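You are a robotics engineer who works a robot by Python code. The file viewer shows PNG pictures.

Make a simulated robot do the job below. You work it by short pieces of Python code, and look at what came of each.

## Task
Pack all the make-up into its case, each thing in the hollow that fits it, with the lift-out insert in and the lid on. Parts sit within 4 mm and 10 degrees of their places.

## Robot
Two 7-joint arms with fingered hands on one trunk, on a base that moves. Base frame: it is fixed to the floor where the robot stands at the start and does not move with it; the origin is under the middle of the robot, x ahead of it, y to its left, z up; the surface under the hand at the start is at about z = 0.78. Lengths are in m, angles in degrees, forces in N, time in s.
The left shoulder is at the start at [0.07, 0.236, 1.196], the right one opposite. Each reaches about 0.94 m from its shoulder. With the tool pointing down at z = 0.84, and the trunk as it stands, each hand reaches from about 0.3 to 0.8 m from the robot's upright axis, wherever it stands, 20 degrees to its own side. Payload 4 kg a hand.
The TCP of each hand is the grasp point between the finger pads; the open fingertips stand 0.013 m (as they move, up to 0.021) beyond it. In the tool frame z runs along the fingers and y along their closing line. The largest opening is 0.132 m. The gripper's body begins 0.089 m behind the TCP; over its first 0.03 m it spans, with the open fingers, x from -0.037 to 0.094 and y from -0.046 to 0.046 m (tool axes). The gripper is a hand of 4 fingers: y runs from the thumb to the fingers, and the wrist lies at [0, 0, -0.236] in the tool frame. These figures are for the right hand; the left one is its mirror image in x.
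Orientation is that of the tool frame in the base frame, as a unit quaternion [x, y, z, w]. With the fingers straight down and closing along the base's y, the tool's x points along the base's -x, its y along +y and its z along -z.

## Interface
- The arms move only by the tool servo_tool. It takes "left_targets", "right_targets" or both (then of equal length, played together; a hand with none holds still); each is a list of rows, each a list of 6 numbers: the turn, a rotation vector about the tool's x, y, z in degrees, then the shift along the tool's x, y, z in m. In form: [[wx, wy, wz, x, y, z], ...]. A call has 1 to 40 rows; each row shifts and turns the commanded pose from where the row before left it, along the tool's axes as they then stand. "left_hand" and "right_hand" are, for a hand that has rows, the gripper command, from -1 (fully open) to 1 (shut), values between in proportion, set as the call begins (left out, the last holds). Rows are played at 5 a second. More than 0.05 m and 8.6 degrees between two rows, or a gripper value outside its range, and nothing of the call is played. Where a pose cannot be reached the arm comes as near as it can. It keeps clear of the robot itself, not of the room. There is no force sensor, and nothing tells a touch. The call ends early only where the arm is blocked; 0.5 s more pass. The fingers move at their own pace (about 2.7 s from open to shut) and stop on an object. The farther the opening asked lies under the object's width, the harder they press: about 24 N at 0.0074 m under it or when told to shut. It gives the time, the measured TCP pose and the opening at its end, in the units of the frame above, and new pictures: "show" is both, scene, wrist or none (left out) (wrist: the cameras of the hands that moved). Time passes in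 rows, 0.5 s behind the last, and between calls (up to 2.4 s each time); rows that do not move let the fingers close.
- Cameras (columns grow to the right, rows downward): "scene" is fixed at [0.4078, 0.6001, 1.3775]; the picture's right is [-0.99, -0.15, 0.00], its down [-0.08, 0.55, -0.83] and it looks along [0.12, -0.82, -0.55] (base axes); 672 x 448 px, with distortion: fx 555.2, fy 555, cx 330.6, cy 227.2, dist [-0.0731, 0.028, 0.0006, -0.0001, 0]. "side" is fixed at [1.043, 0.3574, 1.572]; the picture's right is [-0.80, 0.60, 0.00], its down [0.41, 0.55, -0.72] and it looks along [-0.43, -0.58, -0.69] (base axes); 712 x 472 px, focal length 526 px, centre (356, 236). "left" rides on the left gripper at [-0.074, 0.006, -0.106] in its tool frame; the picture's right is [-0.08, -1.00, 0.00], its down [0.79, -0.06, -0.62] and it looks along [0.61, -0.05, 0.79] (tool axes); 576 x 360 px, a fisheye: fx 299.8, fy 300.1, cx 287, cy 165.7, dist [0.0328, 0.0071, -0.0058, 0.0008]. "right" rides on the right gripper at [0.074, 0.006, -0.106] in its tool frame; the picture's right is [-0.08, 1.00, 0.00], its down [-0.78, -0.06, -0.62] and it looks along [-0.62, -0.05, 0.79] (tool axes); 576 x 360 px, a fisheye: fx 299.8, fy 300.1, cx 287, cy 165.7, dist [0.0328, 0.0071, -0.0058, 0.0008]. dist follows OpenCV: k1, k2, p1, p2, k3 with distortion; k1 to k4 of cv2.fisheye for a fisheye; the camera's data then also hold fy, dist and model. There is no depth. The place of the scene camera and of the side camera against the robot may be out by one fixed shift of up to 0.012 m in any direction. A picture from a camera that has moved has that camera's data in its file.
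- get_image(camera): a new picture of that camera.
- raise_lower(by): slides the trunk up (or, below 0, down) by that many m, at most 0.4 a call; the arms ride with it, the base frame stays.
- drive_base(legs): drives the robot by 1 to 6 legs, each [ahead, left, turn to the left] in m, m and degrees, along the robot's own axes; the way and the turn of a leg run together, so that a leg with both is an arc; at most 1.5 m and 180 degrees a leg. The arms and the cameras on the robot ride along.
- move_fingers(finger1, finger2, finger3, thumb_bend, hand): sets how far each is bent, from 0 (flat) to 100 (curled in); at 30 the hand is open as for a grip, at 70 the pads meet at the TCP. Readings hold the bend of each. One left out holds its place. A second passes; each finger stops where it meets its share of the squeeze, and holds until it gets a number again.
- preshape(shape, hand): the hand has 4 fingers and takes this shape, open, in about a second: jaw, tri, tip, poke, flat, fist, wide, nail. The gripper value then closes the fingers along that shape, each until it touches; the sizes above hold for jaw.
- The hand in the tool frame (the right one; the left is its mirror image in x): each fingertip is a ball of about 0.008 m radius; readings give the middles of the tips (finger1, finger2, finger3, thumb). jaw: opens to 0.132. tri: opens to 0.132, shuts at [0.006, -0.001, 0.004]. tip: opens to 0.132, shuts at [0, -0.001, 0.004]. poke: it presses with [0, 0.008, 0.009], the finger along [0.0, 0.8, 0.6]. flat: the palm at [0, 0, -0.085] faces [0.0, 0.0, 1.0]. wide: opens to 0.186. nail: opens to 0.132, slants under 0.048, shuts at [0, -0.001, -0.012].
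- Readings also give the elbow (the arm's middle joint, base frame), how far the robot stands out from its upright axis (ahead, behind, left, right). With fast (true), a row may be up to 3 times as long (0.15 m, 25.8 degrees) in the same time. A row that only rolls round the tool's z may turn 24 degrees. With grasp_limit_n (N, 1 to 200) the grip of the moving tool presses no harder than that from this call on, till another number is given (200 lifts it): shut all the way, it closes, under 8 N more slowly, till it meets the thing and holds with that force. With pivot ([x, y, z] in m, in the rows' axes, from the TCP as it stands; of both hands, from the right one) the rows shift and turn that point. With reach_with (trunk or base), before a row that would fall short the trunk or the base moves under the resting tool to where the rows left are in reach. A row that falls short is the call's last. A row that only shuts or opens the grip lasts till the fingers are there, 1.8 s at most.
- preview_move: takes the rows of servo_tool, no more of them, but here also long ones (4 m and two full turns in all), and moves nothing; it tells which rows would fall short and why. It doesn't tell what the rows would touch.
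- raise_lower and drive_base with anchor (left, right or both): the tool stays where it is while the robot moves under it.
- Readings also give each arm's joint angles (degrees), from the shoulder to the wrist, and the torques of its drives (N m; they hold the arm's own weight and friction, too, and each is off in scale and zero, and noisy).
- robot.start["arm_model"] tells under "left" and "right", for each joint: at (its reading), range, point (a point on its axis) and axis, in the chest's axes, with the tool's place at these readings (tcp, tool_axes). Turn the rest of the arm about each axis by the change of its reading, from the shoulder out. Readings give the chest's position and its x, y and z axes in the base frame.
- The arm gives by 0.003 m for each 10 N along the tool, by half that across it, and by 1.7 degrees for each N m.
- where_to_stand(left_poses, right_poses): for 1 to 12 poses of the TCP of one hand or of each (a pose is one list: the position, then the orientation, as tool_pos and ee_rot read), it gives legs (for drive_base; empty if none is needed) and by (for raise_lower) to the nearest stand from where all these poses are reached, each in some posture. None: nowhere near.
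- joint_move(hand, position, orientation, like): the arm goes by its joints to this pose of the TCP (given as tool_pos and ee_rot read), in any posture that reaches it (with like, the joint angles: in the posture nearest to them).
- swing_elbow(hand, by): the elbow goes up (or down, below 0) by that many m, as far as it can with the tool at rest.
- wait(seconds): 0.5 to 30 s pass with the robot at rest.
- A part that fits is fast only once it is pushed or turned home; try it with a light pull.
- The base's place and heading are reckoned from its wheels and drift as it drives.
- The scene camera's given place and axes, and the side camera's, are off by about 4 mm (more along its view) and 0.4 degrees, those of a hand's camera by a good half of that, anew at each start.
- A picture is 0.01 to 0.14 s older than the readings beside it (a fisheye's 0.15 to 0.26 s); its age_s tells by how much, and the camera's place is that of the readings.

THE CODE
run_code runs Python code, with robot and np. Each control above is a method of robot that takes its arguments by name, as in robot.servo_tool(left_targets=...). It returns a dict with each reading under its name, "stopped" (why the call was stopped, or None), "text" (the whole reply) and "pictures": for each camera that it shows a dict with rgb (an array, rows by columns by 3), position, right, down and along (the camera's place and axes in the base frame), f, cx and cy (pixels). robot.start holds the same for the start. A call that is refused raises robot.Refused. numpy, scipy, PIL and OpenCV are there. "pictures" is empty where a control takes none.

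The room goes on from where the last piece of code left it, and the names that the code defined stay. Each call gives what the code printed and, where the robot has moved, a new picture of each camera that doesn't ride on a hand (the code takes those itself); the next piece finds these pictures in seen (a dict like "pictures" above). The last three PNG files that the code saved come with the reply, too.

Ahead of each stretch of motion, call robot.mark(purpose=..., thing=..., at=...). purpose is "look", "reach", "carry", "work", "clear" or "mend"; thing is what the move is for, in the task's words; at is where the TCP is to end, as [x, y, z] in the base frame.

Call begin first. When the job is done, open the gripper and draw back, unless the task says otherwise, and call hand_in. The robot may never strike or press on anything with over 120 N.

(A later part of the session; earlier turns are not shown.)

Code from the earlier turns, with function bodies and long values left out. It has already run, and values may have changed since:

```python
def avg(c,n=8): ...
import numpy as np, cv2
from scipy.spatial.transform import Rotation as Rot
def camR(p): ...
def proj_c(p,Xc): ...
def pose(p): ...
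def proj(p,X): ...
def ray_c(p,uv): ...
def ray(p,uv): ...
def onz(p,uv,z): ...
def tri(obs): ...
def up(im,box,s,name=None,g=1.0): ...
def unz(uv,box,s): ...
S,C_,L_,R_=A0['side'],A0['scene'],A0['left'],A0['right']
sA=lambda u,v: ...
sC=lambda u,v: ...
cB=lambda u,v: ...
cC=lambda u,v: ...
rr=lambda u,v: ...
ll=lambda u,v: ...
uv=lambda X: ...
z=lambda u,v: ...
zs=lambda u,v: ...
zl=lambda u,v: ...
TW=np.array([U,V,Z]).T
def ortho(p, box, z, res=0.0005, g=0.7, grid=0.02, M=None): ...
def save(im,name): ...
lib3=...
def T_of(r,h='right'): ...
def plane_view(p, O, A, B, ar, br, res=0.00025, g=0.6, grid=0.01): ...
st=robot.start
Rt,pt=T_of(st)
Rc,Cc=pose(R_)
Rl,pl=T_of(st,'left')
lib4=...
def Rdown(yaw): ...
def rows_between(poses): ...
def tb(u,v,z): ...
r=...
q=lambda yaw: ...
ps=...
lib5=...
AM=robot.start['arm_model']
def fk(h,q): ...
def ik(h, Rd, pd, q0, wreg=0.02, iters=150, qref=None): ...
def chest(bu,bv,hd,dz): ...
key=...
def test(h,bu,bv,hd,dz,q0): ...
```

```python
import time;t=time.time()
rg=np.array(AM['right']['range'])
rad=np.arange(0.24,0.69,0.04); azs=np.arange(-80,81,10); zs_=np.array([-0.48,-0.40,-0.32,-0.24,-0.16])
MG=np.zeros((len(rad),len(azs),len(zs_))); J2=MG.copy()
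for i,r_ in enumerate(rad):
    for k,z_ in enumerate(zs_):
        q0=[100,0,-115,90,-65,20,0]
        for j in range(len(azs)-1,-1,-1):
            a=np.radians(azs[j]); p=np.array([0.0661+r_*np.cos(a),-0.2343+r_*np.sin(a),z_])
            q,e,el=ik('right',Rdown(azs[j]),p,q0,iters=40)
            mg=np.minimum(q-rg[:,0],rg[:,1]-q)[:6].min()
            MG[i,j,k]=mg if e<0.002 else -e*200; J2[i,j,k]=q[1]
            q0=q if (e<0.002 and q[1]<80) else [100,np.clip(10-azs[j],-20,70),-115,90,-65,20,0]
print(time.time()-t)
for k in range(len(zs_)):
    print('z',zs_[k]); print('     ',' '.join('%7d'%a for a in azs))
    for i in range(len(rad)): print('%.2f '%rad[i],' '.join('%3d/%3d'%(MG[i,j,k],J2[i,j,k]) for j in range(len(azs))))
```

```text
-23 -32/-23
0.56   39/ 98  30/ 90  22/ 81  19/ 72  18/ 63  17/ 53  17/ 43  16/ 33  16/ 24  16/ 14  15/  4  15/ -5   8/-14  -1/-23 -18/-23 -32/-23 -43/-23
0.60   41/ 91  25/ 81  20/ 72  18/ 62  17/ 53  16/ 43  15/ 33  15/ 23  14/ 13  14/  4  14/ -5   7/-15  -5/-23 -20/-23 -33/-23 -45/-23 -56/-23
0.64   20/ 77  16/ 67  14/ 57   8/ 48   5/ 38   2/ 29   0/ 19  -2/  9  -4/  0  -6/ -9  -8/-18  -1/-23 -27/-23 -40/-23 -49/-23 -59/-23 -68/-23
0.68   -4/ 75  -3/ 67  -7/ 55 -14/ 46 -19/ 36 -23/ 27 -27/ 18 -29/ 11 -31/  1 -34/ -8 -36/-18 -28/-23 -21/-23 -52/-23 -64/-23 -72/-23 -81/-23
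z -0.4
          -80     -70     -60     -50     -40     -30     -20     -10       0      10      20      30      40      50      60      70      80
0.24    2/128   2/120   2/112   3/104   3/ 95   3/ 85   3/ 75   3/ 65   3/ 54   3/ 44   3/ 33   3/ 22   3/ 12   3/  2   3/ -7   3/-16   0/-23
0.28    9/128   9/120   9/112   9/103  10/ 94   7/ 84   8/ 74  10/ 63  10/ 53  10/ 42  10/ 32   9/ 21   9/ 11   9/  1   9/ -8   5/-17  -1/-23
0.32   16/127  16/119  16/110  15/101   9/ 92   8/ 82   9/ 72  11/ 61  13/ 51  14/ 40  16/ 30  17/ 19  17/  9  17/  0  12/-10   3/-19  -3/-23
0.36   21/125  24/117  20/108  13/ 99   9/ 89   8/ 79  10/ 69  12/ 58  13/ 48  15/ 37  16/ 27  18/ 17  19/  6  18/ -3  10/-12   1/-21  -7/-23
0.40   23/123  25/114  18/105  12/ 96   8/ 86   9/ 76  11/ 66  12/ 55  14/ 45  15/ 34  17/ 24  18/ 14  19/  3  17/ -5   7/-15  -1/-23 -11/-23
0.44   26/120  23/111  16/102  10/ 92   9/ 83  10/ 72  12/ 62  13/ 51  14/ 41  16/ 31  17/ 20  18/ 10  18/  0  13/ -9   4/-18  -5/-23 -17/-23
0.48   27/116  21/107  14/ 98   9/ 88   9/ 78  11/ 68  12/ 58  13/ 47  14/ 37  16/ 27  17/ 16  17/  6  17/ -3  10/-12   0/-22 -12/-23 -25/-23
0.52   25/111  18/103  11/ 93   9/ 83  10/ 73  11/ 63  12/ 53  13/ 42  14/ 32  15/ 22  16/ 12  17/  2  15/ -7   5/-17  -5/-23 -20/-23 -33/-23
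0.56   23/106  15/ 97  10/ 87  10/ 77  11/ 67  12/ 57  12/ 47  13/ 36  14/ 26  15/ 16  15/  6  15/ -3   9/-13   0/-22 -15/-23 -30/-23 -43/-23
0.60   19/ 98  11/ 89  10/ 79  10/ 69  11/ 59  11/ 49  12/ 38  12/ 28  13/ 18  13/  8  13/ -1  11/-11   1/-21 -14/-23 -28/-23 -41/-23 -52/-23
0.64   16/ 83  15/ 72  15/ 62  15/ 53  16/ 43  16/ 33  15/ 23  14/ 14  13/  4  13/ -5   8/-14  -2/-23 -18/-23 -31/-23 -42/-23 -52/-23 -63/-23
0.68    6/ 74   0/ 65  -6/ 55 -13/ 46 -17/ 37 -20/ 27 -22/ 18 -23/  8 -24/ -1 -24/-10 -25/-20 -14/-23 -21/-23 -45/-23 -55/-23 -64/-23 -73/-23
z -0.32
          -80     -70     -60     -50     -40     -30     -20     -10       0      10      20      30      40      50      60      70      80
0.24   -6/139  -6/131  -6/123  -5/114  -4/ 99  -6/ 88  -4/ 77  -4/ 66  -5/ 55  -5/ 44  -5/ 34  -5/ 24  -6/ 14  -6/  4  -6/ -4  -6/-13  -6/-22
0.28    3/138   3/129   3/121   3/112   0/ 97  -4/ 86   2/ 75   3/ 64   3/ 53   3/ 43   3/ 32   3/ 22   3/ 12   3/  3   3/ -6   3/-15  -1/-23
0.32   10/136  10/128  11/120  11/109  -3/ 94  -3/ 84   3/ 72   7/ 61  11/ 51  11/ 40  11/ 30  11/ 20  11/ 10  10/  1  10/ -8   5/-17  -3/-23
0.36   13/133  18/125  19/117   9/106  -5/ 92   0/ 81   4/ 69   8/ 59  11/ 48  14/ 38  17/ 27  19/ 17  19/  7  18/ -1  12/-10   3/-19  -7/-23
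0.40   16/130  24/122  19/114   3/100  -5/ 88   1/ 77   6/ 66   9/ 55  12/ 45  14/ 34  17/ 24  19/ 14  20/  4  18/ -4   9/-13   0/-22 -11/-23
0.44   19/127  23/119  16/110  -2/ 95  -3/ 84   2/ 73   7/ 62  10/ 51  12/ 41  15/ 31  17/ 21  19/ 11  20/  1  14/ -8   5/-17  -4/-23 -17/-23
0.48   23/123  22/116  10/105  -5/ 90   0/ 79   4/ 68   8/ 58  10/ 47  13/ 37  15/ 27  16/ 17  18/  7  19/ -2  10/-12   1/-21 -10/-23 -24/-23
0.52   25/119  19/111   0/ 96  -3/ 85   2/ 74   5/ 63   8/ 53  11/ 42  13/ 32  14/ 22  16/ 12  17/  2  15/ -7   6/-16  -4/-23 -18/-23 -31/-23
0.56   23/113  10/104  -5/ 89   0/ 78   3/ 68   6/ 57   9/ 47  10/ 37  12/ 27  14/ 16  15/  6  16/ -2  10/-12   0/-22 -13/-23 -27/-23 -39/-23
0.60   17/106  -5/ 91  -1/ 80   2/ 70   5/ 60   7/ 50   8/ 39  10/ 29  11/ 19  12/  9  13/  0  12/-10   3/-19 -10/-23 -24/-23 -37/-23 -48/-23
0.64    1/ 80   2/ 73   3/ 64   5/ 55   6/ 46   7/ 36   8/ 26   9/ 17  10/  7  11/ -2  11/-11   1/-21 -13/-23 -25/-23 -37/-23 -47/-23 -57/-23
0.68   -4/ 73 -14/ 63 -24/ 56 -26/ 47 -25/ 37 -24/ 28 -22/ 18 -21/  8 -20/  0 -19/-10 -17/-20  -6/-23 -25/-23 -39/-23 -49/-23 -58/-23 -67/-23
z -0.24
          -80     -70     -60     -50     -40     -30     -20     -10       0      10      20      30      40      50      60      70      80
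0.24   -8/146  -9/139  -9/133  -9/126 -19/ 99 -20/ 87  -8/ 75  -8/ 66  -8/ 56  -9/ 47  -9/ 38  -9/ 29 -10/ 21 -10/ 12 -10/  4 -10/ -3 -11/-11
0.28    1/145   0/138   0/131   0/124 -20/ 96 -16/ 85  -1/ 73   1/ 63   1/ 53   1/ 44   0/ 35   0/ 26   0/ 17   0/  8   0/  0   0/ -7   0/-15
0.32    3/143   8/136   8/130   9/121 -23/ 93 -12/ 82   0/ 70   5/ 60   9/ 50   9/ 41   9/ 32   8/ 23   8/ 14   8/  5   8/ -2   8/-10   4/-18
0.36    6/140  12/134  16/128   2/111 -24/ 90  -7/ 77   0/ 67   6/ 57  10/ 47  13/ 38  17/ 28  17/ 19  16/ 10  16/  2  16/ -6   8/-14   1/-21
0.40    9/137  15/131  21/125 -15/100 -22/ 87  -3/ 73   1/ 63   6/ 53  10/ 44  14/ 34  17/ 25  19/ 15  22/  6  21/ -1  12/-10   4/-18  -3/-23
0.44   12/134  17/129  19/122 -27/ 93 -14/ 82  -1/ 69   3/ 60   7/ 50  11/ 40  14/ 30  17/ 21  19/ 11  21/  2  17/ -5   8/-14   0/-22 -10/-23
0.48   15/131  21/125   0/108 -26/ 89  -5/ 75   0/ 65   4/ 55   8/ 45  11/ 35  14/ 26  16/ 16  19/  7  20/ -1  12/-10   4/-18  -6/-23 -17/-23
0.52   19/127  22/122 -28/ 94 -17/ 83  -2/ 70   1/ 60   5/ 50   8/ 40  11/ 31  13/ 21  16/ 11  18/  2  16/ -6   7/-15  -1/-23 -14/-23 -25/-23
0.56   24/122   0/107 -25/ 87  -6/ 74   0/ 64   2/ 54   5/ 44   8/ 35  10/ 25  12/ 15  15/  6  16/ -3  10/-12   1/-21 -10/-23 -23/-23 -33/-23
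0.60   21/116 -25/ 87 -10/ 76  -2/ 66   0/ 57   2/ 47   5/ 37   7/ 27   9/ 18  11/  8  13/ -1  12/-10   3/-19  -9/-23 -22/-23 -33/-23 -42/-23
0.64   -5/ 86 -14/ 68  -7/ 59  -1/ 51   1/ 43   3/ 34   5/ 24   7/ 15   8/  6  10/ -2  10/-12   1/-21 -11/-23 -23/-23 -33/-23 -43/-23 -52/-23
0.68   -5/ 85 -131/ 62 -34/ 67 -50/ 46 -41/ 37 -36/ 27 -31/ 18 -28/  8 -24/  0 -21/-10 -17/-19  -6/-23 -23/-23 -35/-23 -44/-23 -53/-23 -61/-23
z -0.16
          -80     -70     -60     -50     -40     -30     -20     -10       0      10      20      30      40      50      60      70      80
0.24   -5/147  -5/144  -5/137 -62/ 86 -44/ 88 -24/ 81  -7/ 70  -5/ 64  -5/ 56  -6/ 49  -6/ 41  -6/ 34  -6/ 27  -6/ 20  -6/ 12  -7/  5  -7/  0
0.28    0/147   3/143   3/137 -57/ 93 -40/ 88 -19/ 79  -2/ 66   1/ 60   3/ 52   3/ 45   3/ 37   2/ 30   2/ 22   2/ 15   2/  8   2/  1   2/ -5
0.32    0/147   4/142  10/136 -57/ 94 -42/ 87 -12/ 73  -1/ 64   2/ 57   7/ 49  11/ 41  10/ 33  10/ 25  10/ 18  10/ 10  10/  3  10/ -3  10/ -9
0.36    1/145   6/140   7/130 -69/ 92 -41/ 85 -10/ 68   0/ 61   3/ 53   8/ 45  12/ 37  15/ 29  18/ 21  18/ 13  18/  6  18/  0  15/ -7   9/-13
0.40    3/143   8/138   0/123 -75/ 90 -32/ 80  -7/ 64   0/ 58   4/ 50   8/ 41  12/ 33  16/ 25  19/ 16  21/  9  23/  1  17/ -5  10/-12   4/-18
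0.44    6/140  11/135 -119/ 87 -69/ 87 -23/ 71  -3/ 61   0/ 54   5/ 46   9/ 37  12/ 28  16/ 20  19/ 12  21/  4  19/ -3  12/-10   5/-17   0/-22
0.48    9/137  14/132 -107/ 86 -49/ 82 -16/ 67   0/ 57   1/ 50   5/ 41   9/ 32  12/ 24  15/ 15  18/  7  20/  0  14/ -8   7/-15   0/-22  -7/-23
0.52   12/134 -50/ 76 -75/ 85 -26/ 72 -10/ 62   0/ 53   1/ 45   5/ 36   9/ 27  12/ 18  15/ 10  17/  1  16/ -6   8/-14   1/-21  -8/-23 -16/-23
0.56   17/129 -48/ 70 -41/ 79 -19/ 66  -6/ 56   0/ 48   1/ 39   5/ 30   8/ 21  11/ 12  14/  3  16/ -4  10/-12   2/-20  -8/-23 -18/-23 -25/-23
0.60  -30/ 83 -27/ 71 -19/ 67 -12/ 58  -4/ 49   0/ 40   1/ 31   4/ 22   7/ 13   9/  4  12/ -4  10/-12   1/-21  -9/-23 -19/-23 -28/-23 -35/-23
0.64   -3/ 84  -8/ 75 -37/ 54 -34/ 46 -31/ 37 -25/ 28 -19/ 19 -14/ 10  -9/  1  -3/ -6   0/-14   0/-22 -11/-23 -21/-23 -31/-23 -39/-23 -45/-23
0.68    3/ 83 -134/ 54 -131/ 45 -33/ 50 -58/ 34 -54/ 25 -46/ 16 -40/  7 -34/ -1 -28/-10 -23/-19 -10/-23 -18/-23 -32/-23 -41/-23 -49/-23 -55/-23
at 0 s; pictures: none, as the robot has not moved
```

```python
t=time.time()
rad=np.arange(0.22,0.69,0.02); azs=np.arange(-70,81,10); zs_=np.array([-0.60,-0.54,-0.48,-0.42,-0.36,-0.30,-0.24])
MG=np.zeros((len(rad),len(azs),len(zs_))); J2=MG.copy()
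for i,r_ in enumerate(rad):
    for k,z_ in enumerate(zs_):
        q0=[100,0,-115,90,-65,20,0]
        for j in range(len(azs)-1,-1,-1):
            a=np.radians(azs[j]); p=np.array([0.0661+r_*np.cos(a),-0.2343+r_*np.sin(a),z_])
            q,e,el=ik('right',Rdown(azs[j]),p,q0,iters=30)
            mg=np.minimum(q-rg[:,0],rg[:,1]-q)[:6].min()
            MG[i,j,k]=mg if e<0.002 else -e*300; J2[i,j,k]=q[1]
            q0=q if (e<0.002 and q[1]<80) else [100,np.clip(10-azs[j],-20,70),-115,90,-65,20,0]
print(time.time()-t)
from scipy.interpolate import RegularGridInterpolator as RGI
SC=np.minimum(MG,(90-J2)/2)
fS=RGI((rad,azs,zs_),SC,bounds_error=False,fill_value=-50)
items={'jar':((0.65,0.301),(0.585,-0.073)),'black':((0.659,0.348),(0.492,-0.073)),'red':((0.694,0.129),(0.585,-0.129)),'green':((0.651,0.204),(0.492,-0.129)),'teal':((0.457,0.349),(0.585,-0.184)),'yellow':((0.808,0.291),(0.492,-0.184)),'gold':((0.592,0.261),(0.585,-0.239)),'beige':((0.722,0.259),(0.492,-0.239)),'purple':((0.497,0.13),(0.585,-0.294)),'blue':((0.551,0.13),(0.492,-0.294))}
flats={'oval':((0.739,0.334),(0.485,-0.278)),'shadow':((0.544,0.33),(0.484,-0.182)),'blush':((0.614,0.126),(0.486,-0.084)),'mint':((0.798,0.206),(0.534,-0.274)),'gloss':((0.465,0.23),(0.535,-0.099)),'orange':((0.725,0.193),(0.586,-0.279)),'mascara':((0.77,0.119),(0.598,-0.182)),'pinkround':((0.535,0.203),(0.586,-0.085))}
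def kp(d,z0,z1,zc): 
    return {k:[(*a,z0),(*a,z0+0.08),(*b,z1),(*b,zc)] for k,(a,b) in d.items()}
K={**kp(items,0.82,0.82,0.92),**kp(flats,0.805,0.87,0.90),'insert':[(0.86,-0.085,0.81),(0.86,-0.085,0.89),(0.538,-0.182,0.9)],'lid':[(0.837,-0.362,0.84),(0.837,-0.362,0.92),(0.538,-0.182,0.93)]}
def score(h,st,P):
    bu,bv,hd,dz=st; a=np.radians(hd); c,s=np.cos(a),np.sin(a); P=np.array(P)
    x=(P[:,0]-bu)*c+(P[:,1]-bv)*s; y=-(P[:,0]-bu)*s+(P[:,1]-bv)*c
    if h=='left': y=-y
    x=x-0.07; y=y+0.236
    return fS(np.c_[np.hypot(x,y),np.degrees(np.arctan2(y,x)),P[:,2]-1.1946-dz])
import itertools
def best(h,names,n=3):
    P=sum([K[k] for k in names],[]); out=[]
    for st_ in itertools.product(np.arange(0.06,0.181,0.02),np.arange(-0.15,0.45,0.03),np.arange(-50,41,5),np.arange(0,0.2,0.04)):
        out.append((score(h,st_,P).min(),st_))
    out.sort(key=lambda x:-x[0]); 
    for sc,st_ in out[:n]: print(h,round(sc,1),np.round(st_,2),{k:round(float(score(h,st_,K[k]).min())) for k in K})
for h in ('left','right'):
    best(h,list(items)+list(flats))
best('right',['insert','lid']); best('left',['insert','lid'])
```

```text
70.49910402297974
left -0.1 [ 0.16 -0.15  5.    0.12] {'jar': 14, 'black': 13, 'red': 15, 'green': 14, 'teal': 0, 'yellow': 1, 'gold': 11, 'beige': 10, 'purple': 1, 'blue': 2, 'oval': 4, 'shadow': 8, 'blush': 15, 'mint': 6, 'gloss': 7, 'orange': 5, 'mascara': 15, 'pinkround': 12, 'insert': -51, 'lid': -50}
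left -0.2 [ 0.18 -0.15  5.    0.16] {'jar': 15, 'black': 14, 'red': 17, 'green': 16, 'teal': 0, 'yellow': 7, 'gold': 11, 'beige': 10, 'purple': 1, 'blue': 1, 'oval': 4, 'shadow': 7, 'blush': 17, 'mint': 6, 'gloss': 7, 'orange': 5, 'mascara': 16, 'pinkround': 13, 'insert': -52, 'lid': -50}
left -1.0 [ 0.16 -0.15  5.    0.08] {'jar': 11, 'black': 11, 'red': 14, 'green': 13, 'teal': -1, 'yellow': 9, 'gold': 10, 'beige': 11, 'purple': 2, 'blue': 3, 'oval': 4, 'shadow': 6, 'blush': 14, 'mint': 6, 'gloss': 6, 'orange': 5, 'mascara': 14, 'pinkround': 10, 'insert': -46, 'lid': -50}
right 3.3 [  0.18   0.42 -10.     0.12] {'jar': 11, 'black': 5, 'red': 10, 'green': 4, 'teal': 10, 'yellow': 4, 'gold': 10, 'beige': 4, 'purple': 11, 'blue': 6, 'oval': 5, 'shadow': 3, 'blush': 5, 'mint': 9, 'gloss': 8, 'orange': 12, 'mascara': 12, 'pinkround': 12, 'insert': -50, 'lid': -50}
right 2.3 [  0.16   0.42 -10.     0.08] {'jar': 9, 'black': 5, 'red': 9, 'green': 4, 'teal': 8, 'yellow': 2, 'gold': 8, 'beige': 4, 'purple': 8, 'blue': 5, 'oval': 5, 'shadow': 4, 'blush': 5, 'mint': 8, 'gloss': 8, 'orange': 9, 'mascara': 10, 'pinkround': 10, 'insert': -50, 'lid': -50}
right 2.0 [  0.18   0.36 -10.     0.08] {'jar': 10, 'black': 5, 'red': 9, 'green': 3, 'teal': 8, 'yellow': 2, 'gold': 8, 'beige': 2, 'purple': 8, 'blue': 2, 'oval': 3, 'shadow': 3, 'blush': 5, 'mint': 6, 'gloss': 8, 'orange': 9, 'mascara': 10, 'pinkround': 11, 'insert': -50, 'lid': -50}
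right 10.7 [ 0.18 -0.15 20.    0.16] {'jar': -50, 'black': -50, 'red': -7, 'green': -35, 'teal': -50, 'yellow': -50, 'gold': -56, 'beige': -50, 'purple': 7, 'blue': -50, 'oval': -50, 'shadow': -50, 'blush': 6, 'mint': -50, 'gloss': -53, 'orange': -41, 'mascara': -42, 'pinkround': -38, 'insert': 13, 'lid': 11}
right 10.7 [ 0.16 -0.12 20.    0.16] {'jar': -50, 'black': -50, 'red': 4, 'green': -26, 'teal': -50, 'yellow': -50, 'gold': -44, 'beige': -50, 'purple': 10, 'blue': -50, 'oval': -50, 'shadow': -50, 'blush': 12, 'mint': -50, 'gloss': -30, 'orange': -47, 'mascara': -39, 'pinkround': -14, 'insert': 13, 'lid': 11}
right 10.7 [0.18 0.03 5.   0.16] {'jar': -57, 'black': -70, 'red': 14, 'green': 5, 'teal': -55, 'yellow': -50, 'gold': -11, 'beige': -37, 'purple': 9, 'blue': 4, 'oval': -50, 'shadow': -56, 'blush': 11, 'mint': -43, 'gloss': 1, 'orange': -17, 'mascara': 1, 'pinkround': 9, 'insert': 13, 'lid': 11}
left 11.8 [  0.18  -0.06 -45.     0.16] {'jar': -50, 'black': -50, 'red': -7, 'green': -50, 'teal': -50, 'yellow': -50, 'gold': -50, 'beige': -50, 'purple': -50, 'blue': -50, 'oval': -50, 'shadow': -50, 'blush': -50, 'mint': -6, 'gloss': -50, 'orange': -9, 'mascara': -3, 'pinkround': -50, 'insert': 13, 'lid': 12}
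left 11.4 [  0.18  -0.03 -50.     0.16] {'jar': -50, 'black': -50, 'red': -9, 'green': -50, 'teal': -50, 'yellow': -50, 'gold': -50, 'beige': -50, 'purple': -50, 'blue': -50, 'oval': -50, 'shadow': -50, 'blush': -50, 'mint': -8, 'gloss': -50, 'orange': -50, 'mascara': -5, 'pinkround': -50, 'insert': 11, 'lid': 12}
left 11.1 [  0.18  -0.09 -40.     0.16] {'jar': -50, 'black': -50, 'red': -6, 'green': -50, 'teal': -50, 'yellow': -50, 'gold': -50, 'beige': -50, 'purple': -50, 'blue': -50, 'oval': -50, 'shadow': -50, 'blush': -50, 'mint': -4, 'gloss': -50, 'orange': -7, 'mascara': -1, 'pinkround': -50, 'insert': 14, 'lid': 11}
at 0 s; pictures: none, as the robot has not moved
```

```python
names=list(K); ALL=np.array(sum([K[k] for k in names],[])); idx=np.cumsum([0]+[len(K[k]) for k in names])[:-1]
stands=list(itertools.product(np.arange(0.06,0.181,0.02),np.arange(-0.12,0.50,0.03),np.arange(-50,41,5)))
dzs=np.arange(0.04,0.25,0.04)
TAB={h:np.array([[np.minimum.reduceat(score(h,(*s,dz),ALL),idx) for dz in dzs] for s in stands]) for h in ('left','right')}
both=np.maximum(TAB['left'],TAB['right'])
print(names)
for lab,T,sel in [('both fixed dz',both,slice(0,20)),('both, items only',both,slice(0,18))]:
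    m=T[:,:,sel].min(2); o=np.dstack(np.unravel_index(np.argsort(-m.ravel())[:4],m.shape))[0]
    for i,j in o: print(lab,np.round(stands[i],2),dzs[j],round(m[i,j],1),'\n L',np.round(TAB['left'][i,j]).astype(int),'\n R',np.round(TAB['right'][i,j]).astype(int))
for lab,T,sel in [('both free dz',both.max(1),slice(0,20)),('right free dz',TAB['right'].max(1),slice(0,18)),('right free dz, up',TAB['right'].max(1),slice(0,10)),('right free dz, flats',TAB['right'].max(1),slice(10,18)),('left free',TAB['left'].max(1),slice(0,18))]:
    m=T[:,sel].min(1)
    for i in np.argsort(-m)[:4]: print(lab,np.round(stands[i],2),round(m[i],1),'\n L',np.round(TAB['left'][i].max(0)).astype(int),'\n R',np.round(TAB['right'][i].max(0)).astype(int))
```

```text
['jar', 'black', 'red', 'green', 'teal', 'yellow', 'gold', 'beige', 'purple', 'blue', 'oval', 'shadow', 'blush', 'mint', 'gloss', 'orange', 'mascara', 'pinkround', 'insert', 'lid']
both fixed dz [ 0.18 -0.12  5.  ] 0.04 -7.2 
 L [  9   8  14  12  -7  10   7   5  -7  -7  -3   4  14   1   2  -2  14   9 -20 -50] 
 R [-50 -50 -36 -67 -50 -50 -50 -50 -12 -13 -50 -50 -14 -50 -63 -50 -50 -51  -2  10]
both fixed dz [ 0.18 -0.12  0.  ] 0.04 -7.9 
 L [  6   6  13  10  -8  10   5  10  -3   2   4  -1  10   6  -3   6  14   6   3 -50] 
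 R [-50 -50 -55 -50 -50 -50 -50 -50 -25 -26 -50 -50 -33 -50 -75 -50 -50 -65 -23  12]
both fixed dz [ 0.16 -0.12 -5.  ] 0.08 -8.7 
 L [  7   6  13  10  -9  11   5  11   2   8   9  -1  12  12  -1  12  14   6  -6 -50] 
 R [-50 -50 -50 -50 -50 -50 -50 -50 -41 -47 -50 -50 -62 -50 -92 -50 -50 -86 -50  11]
both fixed dz [ 0.18 -0.12 -5.  ] 0.12 -8.9 
 L [  7   6  14  12  -9  13   5  13   3   6   8  -1  13  11   0  11  15   6   2 -50] 
 R [-50 -50 -74 -50 -50 -50 -50 -50 -42 -48 -50 -50 -64 -50 -96 -50 -50 -90 -50  13]
both, items only [  0.18   0.45 -10.  ] 0.12 3.5 
 L [-50 -50 -50 -50 -50 -50 -50 -50 -50 -50 -50 -50 -60 -50 -50 -50 -50 -50 -50 -50] 
 R [ 10   4  10   4  10   4  11   5  11   7   6   3   4  10   8  12  12  11 -50 -50]
both, items only [  0.16   0.45 -10.  ] 0.08 3.5 
 L [-50 -50 -50 -50 -50 -50 -50 -50 -50 -50 -50 -50 -55 -50 -50 -50 -50 -50 -50 -50] 
 R [  9   4   8   3   8   4   8   4   9   6   6   4   4   8   8  10  10  10 -50 -50]
both, items only [  0.18   0.45 -10.  ] 0.16 3.3 
 L [-50 -50 -50 -50 -50 -50 -50 -50 -50 -51 -50 -50 -62 -50 -50 -50 -50 -50 -50 -50] 
 R [ 12   5  12   4  12   3  14   6   5   8   8   5   5  12   9  16  14  13 -50 -50]
both, items only [  0.18   0.42 -10.  ] 0.12 3.3 
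 L [-50 -50 -50 -50 -50 -50 -50 -50 -50 -50 -50 -50 -50 -50 -50 -50 -50 -50 -50 -50] 
 R [ 11   5  10   4  10   4  10   4  11   6   5   3   5   9   8  12  12  12 -50 -50]
both free dz [ 0.18 -0.12  0.  ] -1.1 
 L [ 13  13  18  16  -1  15  11  10   3   2   5   6  16   7   6   6  17  12   3 -50] 
 R [-50 -50 -54 -50 -50 -50 -50 -50 -25 -26 -50 -50 -33 -50 -75 -50 -50 -65 -23  15]
both free dz [ 0.16 -0.12 -5.  ] -3.3 
 L [ 11  10  18  15  -3  15   9  15   8   8  10   3  17  12   4  12  17   9   7 -50] 
 R [-50 -50 -50 -50 -50 -50 -50 -50 -39 -43 -50 -50 -56 -50 -87 -50 -50 -80 -50  11]
both free dz [ 0.18 -0.12 -5.  ] -4.5 
 L [  9   9  18  14  -5  16   7  14   8   7   9   2  16  12   3  12  17   8  13 -50] 
 R [-50 -50 -60 -50 -50 -50 -50 -50 -38 -41 -50 -50 -51 -50 -86 -50 -50 -78 -50  13]
both free dz [ 0.16 -0.09 -5.  ] -6.1 
 L [ 12  11  18  16  -2  15  10  11   2   3   6   5  17   8   6   7  17  11  -6 -50] 
 R [-50 -50 -52 -50 -50 -50 -50 -50 -24 -27 -50 -50 -38 -50 -73 -50 -50 -65 -50  11]
right free dz [  0.18   0.45 -10.  ] 3.7 
 L [-50 -50 -50 -50 -50 -50 -50 -50 -50 -50 -50 -50 -50 -50 -50 -50 -50 -50 -50 -50] 
 R [ 13   6  13   6  14   4  16   7  11  10   9   6   6  12  10  16  16  14 -50 -50]
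right free dz [  0.18   0.42 -10.  ] 3.6 
 L [-50 -50 -50 -50 -50 -50 -50 -50 -50 -50 -50 -50 -50 -50 -50 -50 -50 -50 -50 -50] 
 R [ 14   7  13   6  13   4  14   6  14   8   8   6   7  10  10  17  15  14 -50 -50]
right free dz [  0.16   0.45 -10.  ] 3.6 
 L [-50 -50 -50 -50 -50 -50 -50 -50 -50 -50 -50 -50 -50 -50 -50 -50 -50 -50 -50 -50] 
 R [ 15   8  15   7  15   4  14   9   9  12   9   8   8   9  11  14  14  15 -50 -50]
right free dz [  0.18   0.45 -15.  ] 3.2 
 L [-50 -50 -50 -50 -50 -50 -50 -50 -50 -50 -50 -50 -50 -50 -50 -50 -50 -50 -50 -50] 
 R [ 17  10  16  10  16   3  14  11   9  14  11  10  10   9  14  14  13  18 -50 -50]
right free dz, up [  0.18   0.45 -10.  ] 3.7 
 L [-50 -50 -50 -50 -50 -50 -50 -50 -50 -50 -50 -50 -50 -50 -50 -50 -50 -50 -50 -50] 
 R [ 13   6  13   6  14   4  16   7  11  10   9   6   6  12  10  16  16  14 -50 -50]
right free dz, up [  0.18   0.42 -10.  ] 3.6 
 L [-50 -50 -50 -50 -50 -50 -50 -50 -50 -50 -50 -50 -50 -50 -50 -50 -50 -50 -50 -50] 
 R [ 14   7  13   6  13   4  14   6  14   8   8   6   7  10  10  17  15  14 -50 -50]
right free dz, up [  0.16   0.45 -10.  ] 3.6 
 L [-50 -50 -50 -50 -50 -50 -50 -50 -50 -50 -50 -50 -50 -50 -50 -50 -50 -50 -50 -50] 
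 R [ 15   8  15   7  15   4  14   9   9  12   9   8   8   9  11  14  14  15 -50 -50]
right free dz, up [  0.18   0.45 -15.  ] 3.2 
 L [-50 -50 -50 -50 -50 -50 -50 -50 -50 -50 -50 -50 -50 -50 -50 -50 -50 -50 -50 -50] 
 R [ 17  10  16  10  16   3  14  11   9  14  11  10  10   9  14  14  13  18 -50 -50]
right free dz, flats [  0.18   0.45 -15.  ] 9.4 
 L [-50 -50 -50 -50 -50 -50 -50 -50 -50 -50 -50 -50 -50 -50 -50 -50 -50 -50 -50 -50] 
 R [ 17  10  16  10  16   3  14  11   9  14  11  10  10   9  14  14  13  18 -50 -50]
right free dz, flats [  0.18   0.42 -15.  ] 9.1 
 L [-50 -50 -50 -50 -50 -50 -50 -50 -50 -50 -50 -50 -50 -50 -50 -50 -50 -50 -50 -50] 
 R [ 17  11  16  10  16   1  17  10  11  12   9  10  11   9  14  17  14  18 -50 -50]
right free dz, flats [  0.16   0.45 -10.  ] 7.6 
 L [-50 -50 -50 -50 -50 -50 -50 -50 -50 -50 -50 -50 -50 -50 -50 -50 -50 -50 -50 -50] 
 R [ 15   8  15   7  15   4  14   9   9  12   9   8   8   9  11  14  14  15 -50 -50]
right free dz, flats [  0.16   0.42 -10.  ] 7.3 
 L [-50 -50 -50 -50 -50 -50 -50 -50 -50 -50 -50 -50 -50 -50 -50 -50 -50 -50 -50 -50] 
 R [ 15   8  15   7  15   2  16   8  12  10   8   7   8   8  12  17  15  16 -50 -50]
left free [ 0.14 -0.12  0.  ] 1.4 
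 L [ 16  16  17  17   1  12  12  12   3   3   6   8  17   7   9   6  16  14 -50 -50] 
 R [-50 -50 -50 -50 -50 -50 -50 -50 -25 -30 -50 -50 -44 -50 -77 -50 -50 -70 -50  12]
left free [ 0.1  -0.12 -5.  ] 0.4 
 L [ 15  15  18  18   0   6  12  15   8   9  11   7  17  12   7  11  16  12 -50 -50] 
 R [-50 -50 -50 -50 -50 -50 -50 -50 -44 -55 -50 -50 -56 -50 -92 -50 -50 -50 -50 -50]
left free [  0.08  -0.06 -10.  ] 0.4 
 L [ 14  14  17  17   0  10  10  13   1   6   9   7  18   9   9   6  16  13 -50 -50] 
 R [-50 -50 -50 -50 -50 -50 -50 -50 -31 -45 -50 -50 -55 -50 -78 -50 -50 -79 -50 -50]
left free [ 0.12 -0.09 -5.  ] 0.2 
 L [ 15  14  17  17   0  12  12  12   2   3   7   7  17   8   8   7  16  13 -50 -50] 
 R [-50 -50 -50 -50 -50 -50 -50 -50 -26 -33 -50 -50 -51 -50 -75 -50 -50 -72 -50 -23]
at 0 s; pictures: none, as the robot has not moved
```

```python
def emu(st_,P):
    bu,bv,hd,dz=st_; a=np.radians(hd); c,s=np.cos(a),np.sin(a); P=np.array(P)
    return np.c_[(P[:,0]-bu)*c+(P[:,1]-bv)*s, -(P[:,0]-bu)*s+(P[:,1]-bv)*c, P[:,2]-dz]
def prev_mirror(st_,P):
    X=emu(st_,P); X[:,1]*=-1
    poses=[(Rl,pl),(Rdown(0),np.array([0.52,0.08,0.85]))]+[(Rdown(0),x) for x in X]
    r=robot.preview_move(left_targets=rows_between(poses))
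    return r['text'].split('\n')[0][:170]
t=time.time()
for st_ in [(0.17,0.42,-10,0.12),(0.16,0.30,-5,0.12),(0.16,0.20,0,0.14)]:
    print(st_)
    for k in ['yellow','black','teal','purple','blue','gloss','oval','blush','insert','lid']:
        p=K[k]; 
        P=[p[1],p[0],p[1],p[3],p[2],p[3],(0.78,0.25,0.88),(0.78,0.25,0.81)] if len(p)==4 else [p[1],p[0],p[1],p[2]]
        print('  ',k,prev_mirror(st_,P))
print(time.time()-t)
```

```text
(0.17, 0.42, -10, 0.12)
   yellow every row is in reach
   black every row is in reach
   teal every row is in reach
   purple every row is in reach
   blue left hand would fall short: row 5, 6, 7 (row 5: joint 3, 7 at its end (1 is at the shoulder); short by 0.042 m and 0.0 degrees; another posture of the arm reaches the las
   gloss every row is in reach
   oval left hand would fall short: row 5, 6, 7 (row 5: joint 3, 7 at its end (1 is at the shoulder); short by 0.025 m and 0.0 degrees; another posture of the arm reaches the las
   blush every row is in reach
   insert left hand would fall short: row 2, 3, 4, 5 (row 2: joint 3 at its end (1 is at the shoulder); short by 0.081 m and 0.0 degrees; another posture of the arm reaches the las
   lid left hand would fall short: row 2, 3, 4, 5 (row 2: joint 3 at its end (1 is at the shoulder); short by 0.232 m and 0.0 degrees; another posture of the arm reaches the las
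(0.16, 0.3, -5, 0.12)
   yellow left hand would fall short: row 3 (row 3: joint 2, 3 at its end (1 is at the shoulder); short by 0.039 m and 0.0 degrees; another posture of the arm reaches the last pose
   black every row is in reach
   teal every row is in reach
   purple every row is in reach
   blue every row is in reach
   gloss every row is in reach
   oval every row is in reach
   blush every row is in reach
   insert left hand would fall short: row 2, 3, 4 (row 2: joint 3 at its end (1 is at the shoulder); short by 0.023 m and 0.0 degrees; another posture of the arm reaches the last p
   lid left hand would fall short: row 2, 3, 4, 5 (row 2: joint 3 at its end (1 is at the shoulder); short by 0.136 m and 0.0 degrees; another posture of the arm reaches the las
(0.16, 0.2, 0, 0.14)
   yellow left hand would fall short: row 2, 3, 4, 9 (row 2: joint 2, 3 at its end (1 is at the shoulder); short by 0.023 m and 0.0 degrees; another posture of the arm reaches the 
   black every row is in reach
   teal left hand would fall short: row 9 (row 9: the arm would meet the robot's body; short by 0.005 m and 0.0 degrees; another posture of the arm reaches the last pose; with re
   purple every row is in reach
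   blue every row is in reach
   gloss every row is in reach
   oval left hand would fall short: row 2, 3, 4, 9 (row 2: joint 2 at its end (1 is at the shoulder); short by 0.014 m and 0.0 degrees; another posture of the arm reaches the las
   blush left hand would fall short: row 9 (row 9: joint 2, 3 at its end (1 is at the shoulder); short by 0.008 m and 0.0 degrees; another posture of the arm reaches the last pose
   insert left hand would fall short: row 3 (row 3: joint 3 at its end (1 is at the shoulder); short by 0.02 m and 0.0 degrees; another posture of the arm reaches the last pose; wi
   lid left hand would fall short: row 2, 3, 4 (row 2: joint 3 at its end (1 is at the shoulder); short by 0.051 m and 0.0 degrees; another posture of the arm reaches the last p
19.644620418548584
at 0 s; pictures: scene, side
```

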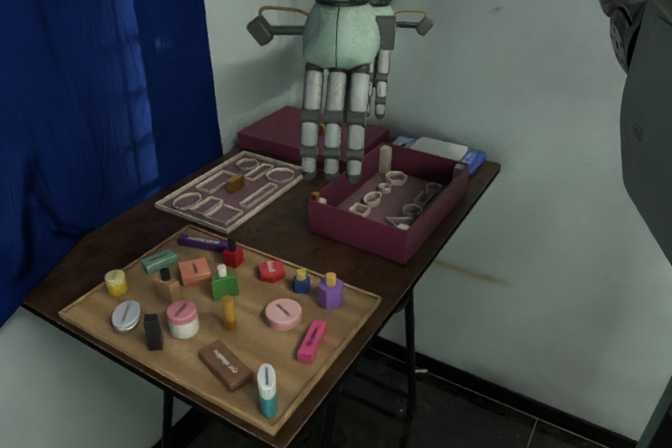

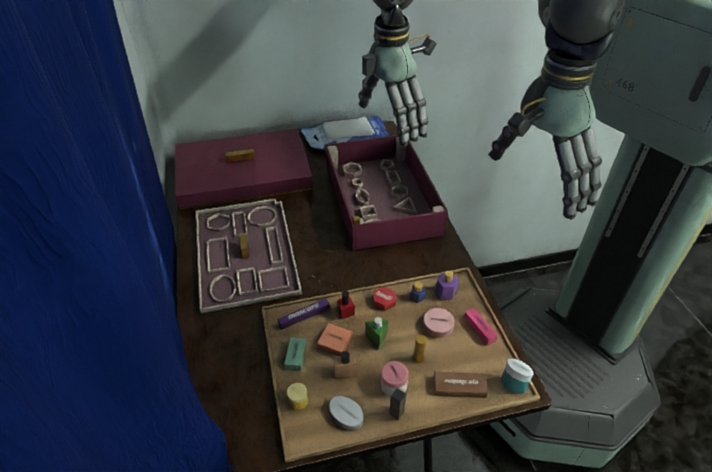

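```python
def plane(cam,a,b):
    C,d=ray(cam,[a,b]); n=np.cross(d[0],d[1]); return n,n@C
n1,d1=plane(C_,z(612,470),z(585,650)); n2,d2=plane(S,zs(190,1045),zs(195,1160))
for h in (0,0.1,0.2,0.3,0.5,0.7):
    print(h,uv(np.linalg.solve(np.array([n1,n2,[0,0,1]]),[d1,d2,h])))
for st_ in [(0.16,0.36,-8,0.11),(0.18,0.38,-8,0.11),(0.15,0.33,-8,0.10)]:
    print(st_)
    for k in ['yellow','teal','purple','blue','beige','gloss','oval','mint','orange','insert']:
        p=K[k]; 
        P=[p[1],p[0],p[1],p[3],p[2],p[3],(0.78,0.25,0.88),(0.78,0.25,0.81)] if len(p)==4 else [p[1],p[0],p[1],p[2]]
        print('  ',k,prev_mirror(st_,P)[:130],np.round(score('right',st_,p)))
```

```text
0 [[0.49  0.263 0.   ]]
0.1 [[0.493 0.233 0.1  ]]
0.2 [[0.495 0.204 0.2  ]]
0.3 [[0.498 0.175 0.3  ]]
0.5 [[0.504 0.116 0.5  ]]
0.7 [[0.509 0.057 0.7  ]]
(0.16, 0.36, -8, 0.11)
   yellow left hand would fall short: row 3 (row 3: joint 3 at its end (1 is at the shoulder); short by 0.01 m and 0.0 degrees; another post [-9.  5.  6.  4.]
   teal every row is in reach [16. 18. 13. 10.]
   purple every row is in reach [16. 14. 15. 10.]
   blue left hand would fall short: row 5, 7 (row 5: joint 3, 7 at its end (1 is at the shoulder); short by 0.009 m and 0.0 degrees; anoth [17. 15.  7.  4.]
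   beige every row is in reach [16. 16.  6.  3.]
   gloss every row is in reach [16. 14. 10.  9.]
   oval every row is in reach [10. 14.  4.  3.]
   mint every row is in reach [ 9. 14.  8.  7.]
   orange every row is in reach [17. 16. 12. 11.]
   insert left hand would fall short: row 2, 3, 4, 5 (row 2: joint 3 at its end (1 is at the shoulder); short by 0.055 m and 0.0 degrees; an [-50. -50.   8.]
(0.18, 0.38, -8, 0.11)
   yellow every row is in reach [ 8. 12.  5.  2.]
   teal every row is in reach [16. 17. 12.  8.]
   purple every row is in reach [16. 11. 14.  9.]
   blue left hand would fall short: row 5, 6, 7 (row 5: joint 3, 7 at its end (1 is at the shoulder); short by 0.036 m and 0.0 degrees; an [17. 15.  6.  3.]
   beige every row is in reach [17. 17.  5.  2.]
   gloss every row is in reach [16. 10.  8.  7.]
   oval left hand would fall short: row 5, 6, 7 (row 5: joint 3, 7 at its end (1 is at the shoulder); short by 0.023 m and 0.0 degrees; an [15. 16.  3.  2.]
   mint every row is in reach [15. 15.  7.  6.]
   orange every row is in reach [18. 16. 12. 10.]
   insert left hand would fall short: row 2, 3, 4 (row 2: joint 3 at its end (1 is at the shoulder); short by 0.037 m and 0.0 degrees; anoth [-50. -50.   6.]
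(0.15, 0.33, -8, 0.1)
   yellow left hand would fall short: row 3, 4 (row 3: joint 2, 3 at its end (1 is at the shoulder); short by 0.061 m and 0.0 degrees; anoth [-23.  -6.   7.   4.]
   teal every row is in reach [15. 17. 14. 10.]
   purple every row is in reach [16. 14. 14.  9.]
   blue every row is in reach [17. 16.  7.  4.]
   beige every row is in reach [15. 16.  6.  4.]
   gloss every row is in reach [17. 16. 12. 10.]
   oval every row is in reach [-0.  7.  4.  4.]
   mint every row is in reach [ 2. 12.  8.  7.]
   orange every row is in reach [16. 16. 12. 10.]
   insert left hand would fall short: row 2, 3, 4 (row 2: joint 3 at its end (1 is at the shoulder); short by 0.054 m and 0.0 degrees; anoth [-50. -50.   8.]
at 0 s; pictures: scene, side
```

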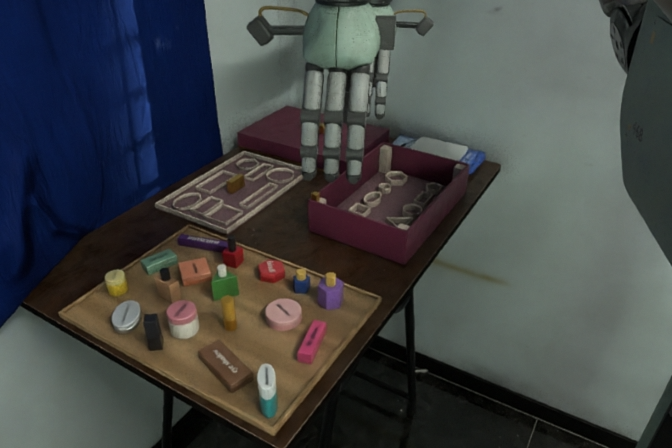

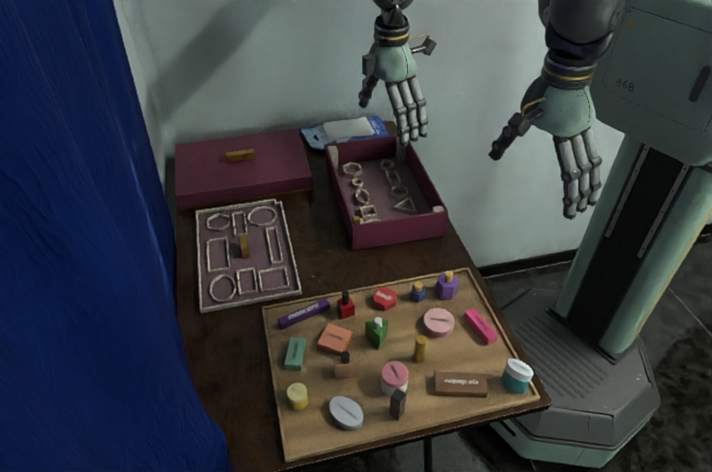

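```python
LOG=[]
def keep(r,tag):
    d={k:v for k,v in r.items() if k not in('pictures','text')}; d['tag']=tag; LOG.append(d); return r
def brief(r,h='right'):
    print({k:r[k] for k in ['stopped','time',h+'_tool_pos',h+'_ee_rot',h+'_opening',h+'_bend',h+'_joint angles',h+'_elbow','robot x, y, heading','chest position'] if k in r})
def leg_to(cur,bu,bv,hd_t):
    x,y,h=cur; tgt=tb(bu,bv,0)[:2]; hd=hd_t-22.8; dth=np.radians(hd-h)
    d=Rot.from_euler('z',-np.radians(h)-dth/2).as_matrix()[:2,:2]@(tgt-np.array([x,y]))
    if abs(dth)>1e-6: d/=np.sin(dth/2)/(dth/2)
    return [float(d[0]),float(d[1]),float(np.degrees(dth))]
leg=leg_to(robot.start['robot x, y, heading'],0.17,0.35,-6); print(leg,tb(0.17,0.35,0))
robot.mark(purpose='reach',thing='make-up on the tray',at=[0.565,-0.245,1.05])
r=keep(robot.drive_base(legs=[leg]),'driveA'); print(r['text'])
A1={c:avg(c,2) for c in ['left','right']}; S1=r
up(A1['left']['rgbf'],(0,0,576,360),2,'a.png',0.8); up(A1['right']['rgbf'],(0,0,576,360),2,'b.png',0.8)
for h in ('left','right'):
    Rt_,pt_=T_of(r,h); Rc,Cc=pose(A1[h]); print(h,'cam in tool',np.round((Cc-pt_)@Rt_*1000,2),'\n',np.round(Rt_.T@Rc,4).tolist())
```

```text
[0.22445345314066517, 0.32769270772090575, -28.400000000000002] [0.292 0.257 0.   ]
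time: 3.0
left_tool_pos: [0.7348, 0.0569, 1.1172]
left_ee_rot: [0.24, 0.971, 0.001, -0.001]
left_opening: 0.1318
left_shape: jaw
left_bend: [30.0, 30.0, 30.0, 30.0]
left_fingertips: [[-0.0231, 0.0741, 0.0048], [0.0002, 0.0743, 0.0053], [0.0234, 0.0735, 0.0051], [0.0001, -0.0757, 0.0038]]
left_joint angles: [131.8, 12.8, -104.0, 94.2, -83.7, 40.1, -101.5]
left_joint torques: [18.71, 1.81, 7.59, -2.97, 0.17, -0.08, 0.3]
left_elbow: [0.7219, 0.3524, 1.4199]
right_tool_pos: [0.5734, -0.2396, 1.051]
right_ee_rot: [0.24, 0.971, 0.001, -0.001]
right_opening: 0.1322
right_shape: jaw
right_bend: [30.0, 30.0, 30.0, 30.0]
right_fingertips: [[0.023, 0.0738, 0.0044], [-0.0002, 0.0737, 0.0044], [-0.0232, 0.0743, 0.0052], [-0.0006, -0.0745, 0.0044]]
right_joint angles: [-23.8, 143.7, 26.0, 114.1, -57.9, 38.5, 59.7]
right_joint torques: [15.78, 4.62, 6.55, -4.04, -0.19, -0.11, 0.03]
right_elbow: [0.2811, -0.2222, 1.4449]
trunk travel left (down, up): [-0.675, 0.265]
robot x, y, heading: [0.2923, 0.2591, -27.9]
stands out: [0.586, 0.288, 0.349, 0.513]
chest position: [0.2964, 0.2555, 1.1953]
chest axes: [[0.8846, -0.4663, -0.0038], [0.4663, 0.8846, 0.0005], [0.0031, -0.0022, 1.0]]
left cam in tool [ -74.01    5.7  -108.47] 
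 [[-0.0773, 0.7845, 0.6154], [-0.997, -0.0605, -0.0481], [-0.0005, -0.6172, 0.7868]]
right cam in tool [  73.63    4.7  -107.42] 
 [[-0.0792, -0.785, -0.6144], [0.9969, -0.0616, -0.0497], [0.0012, -0.6164, 0.7874]]
at 3 s; pictures: scene, side, a.png, b.png
```

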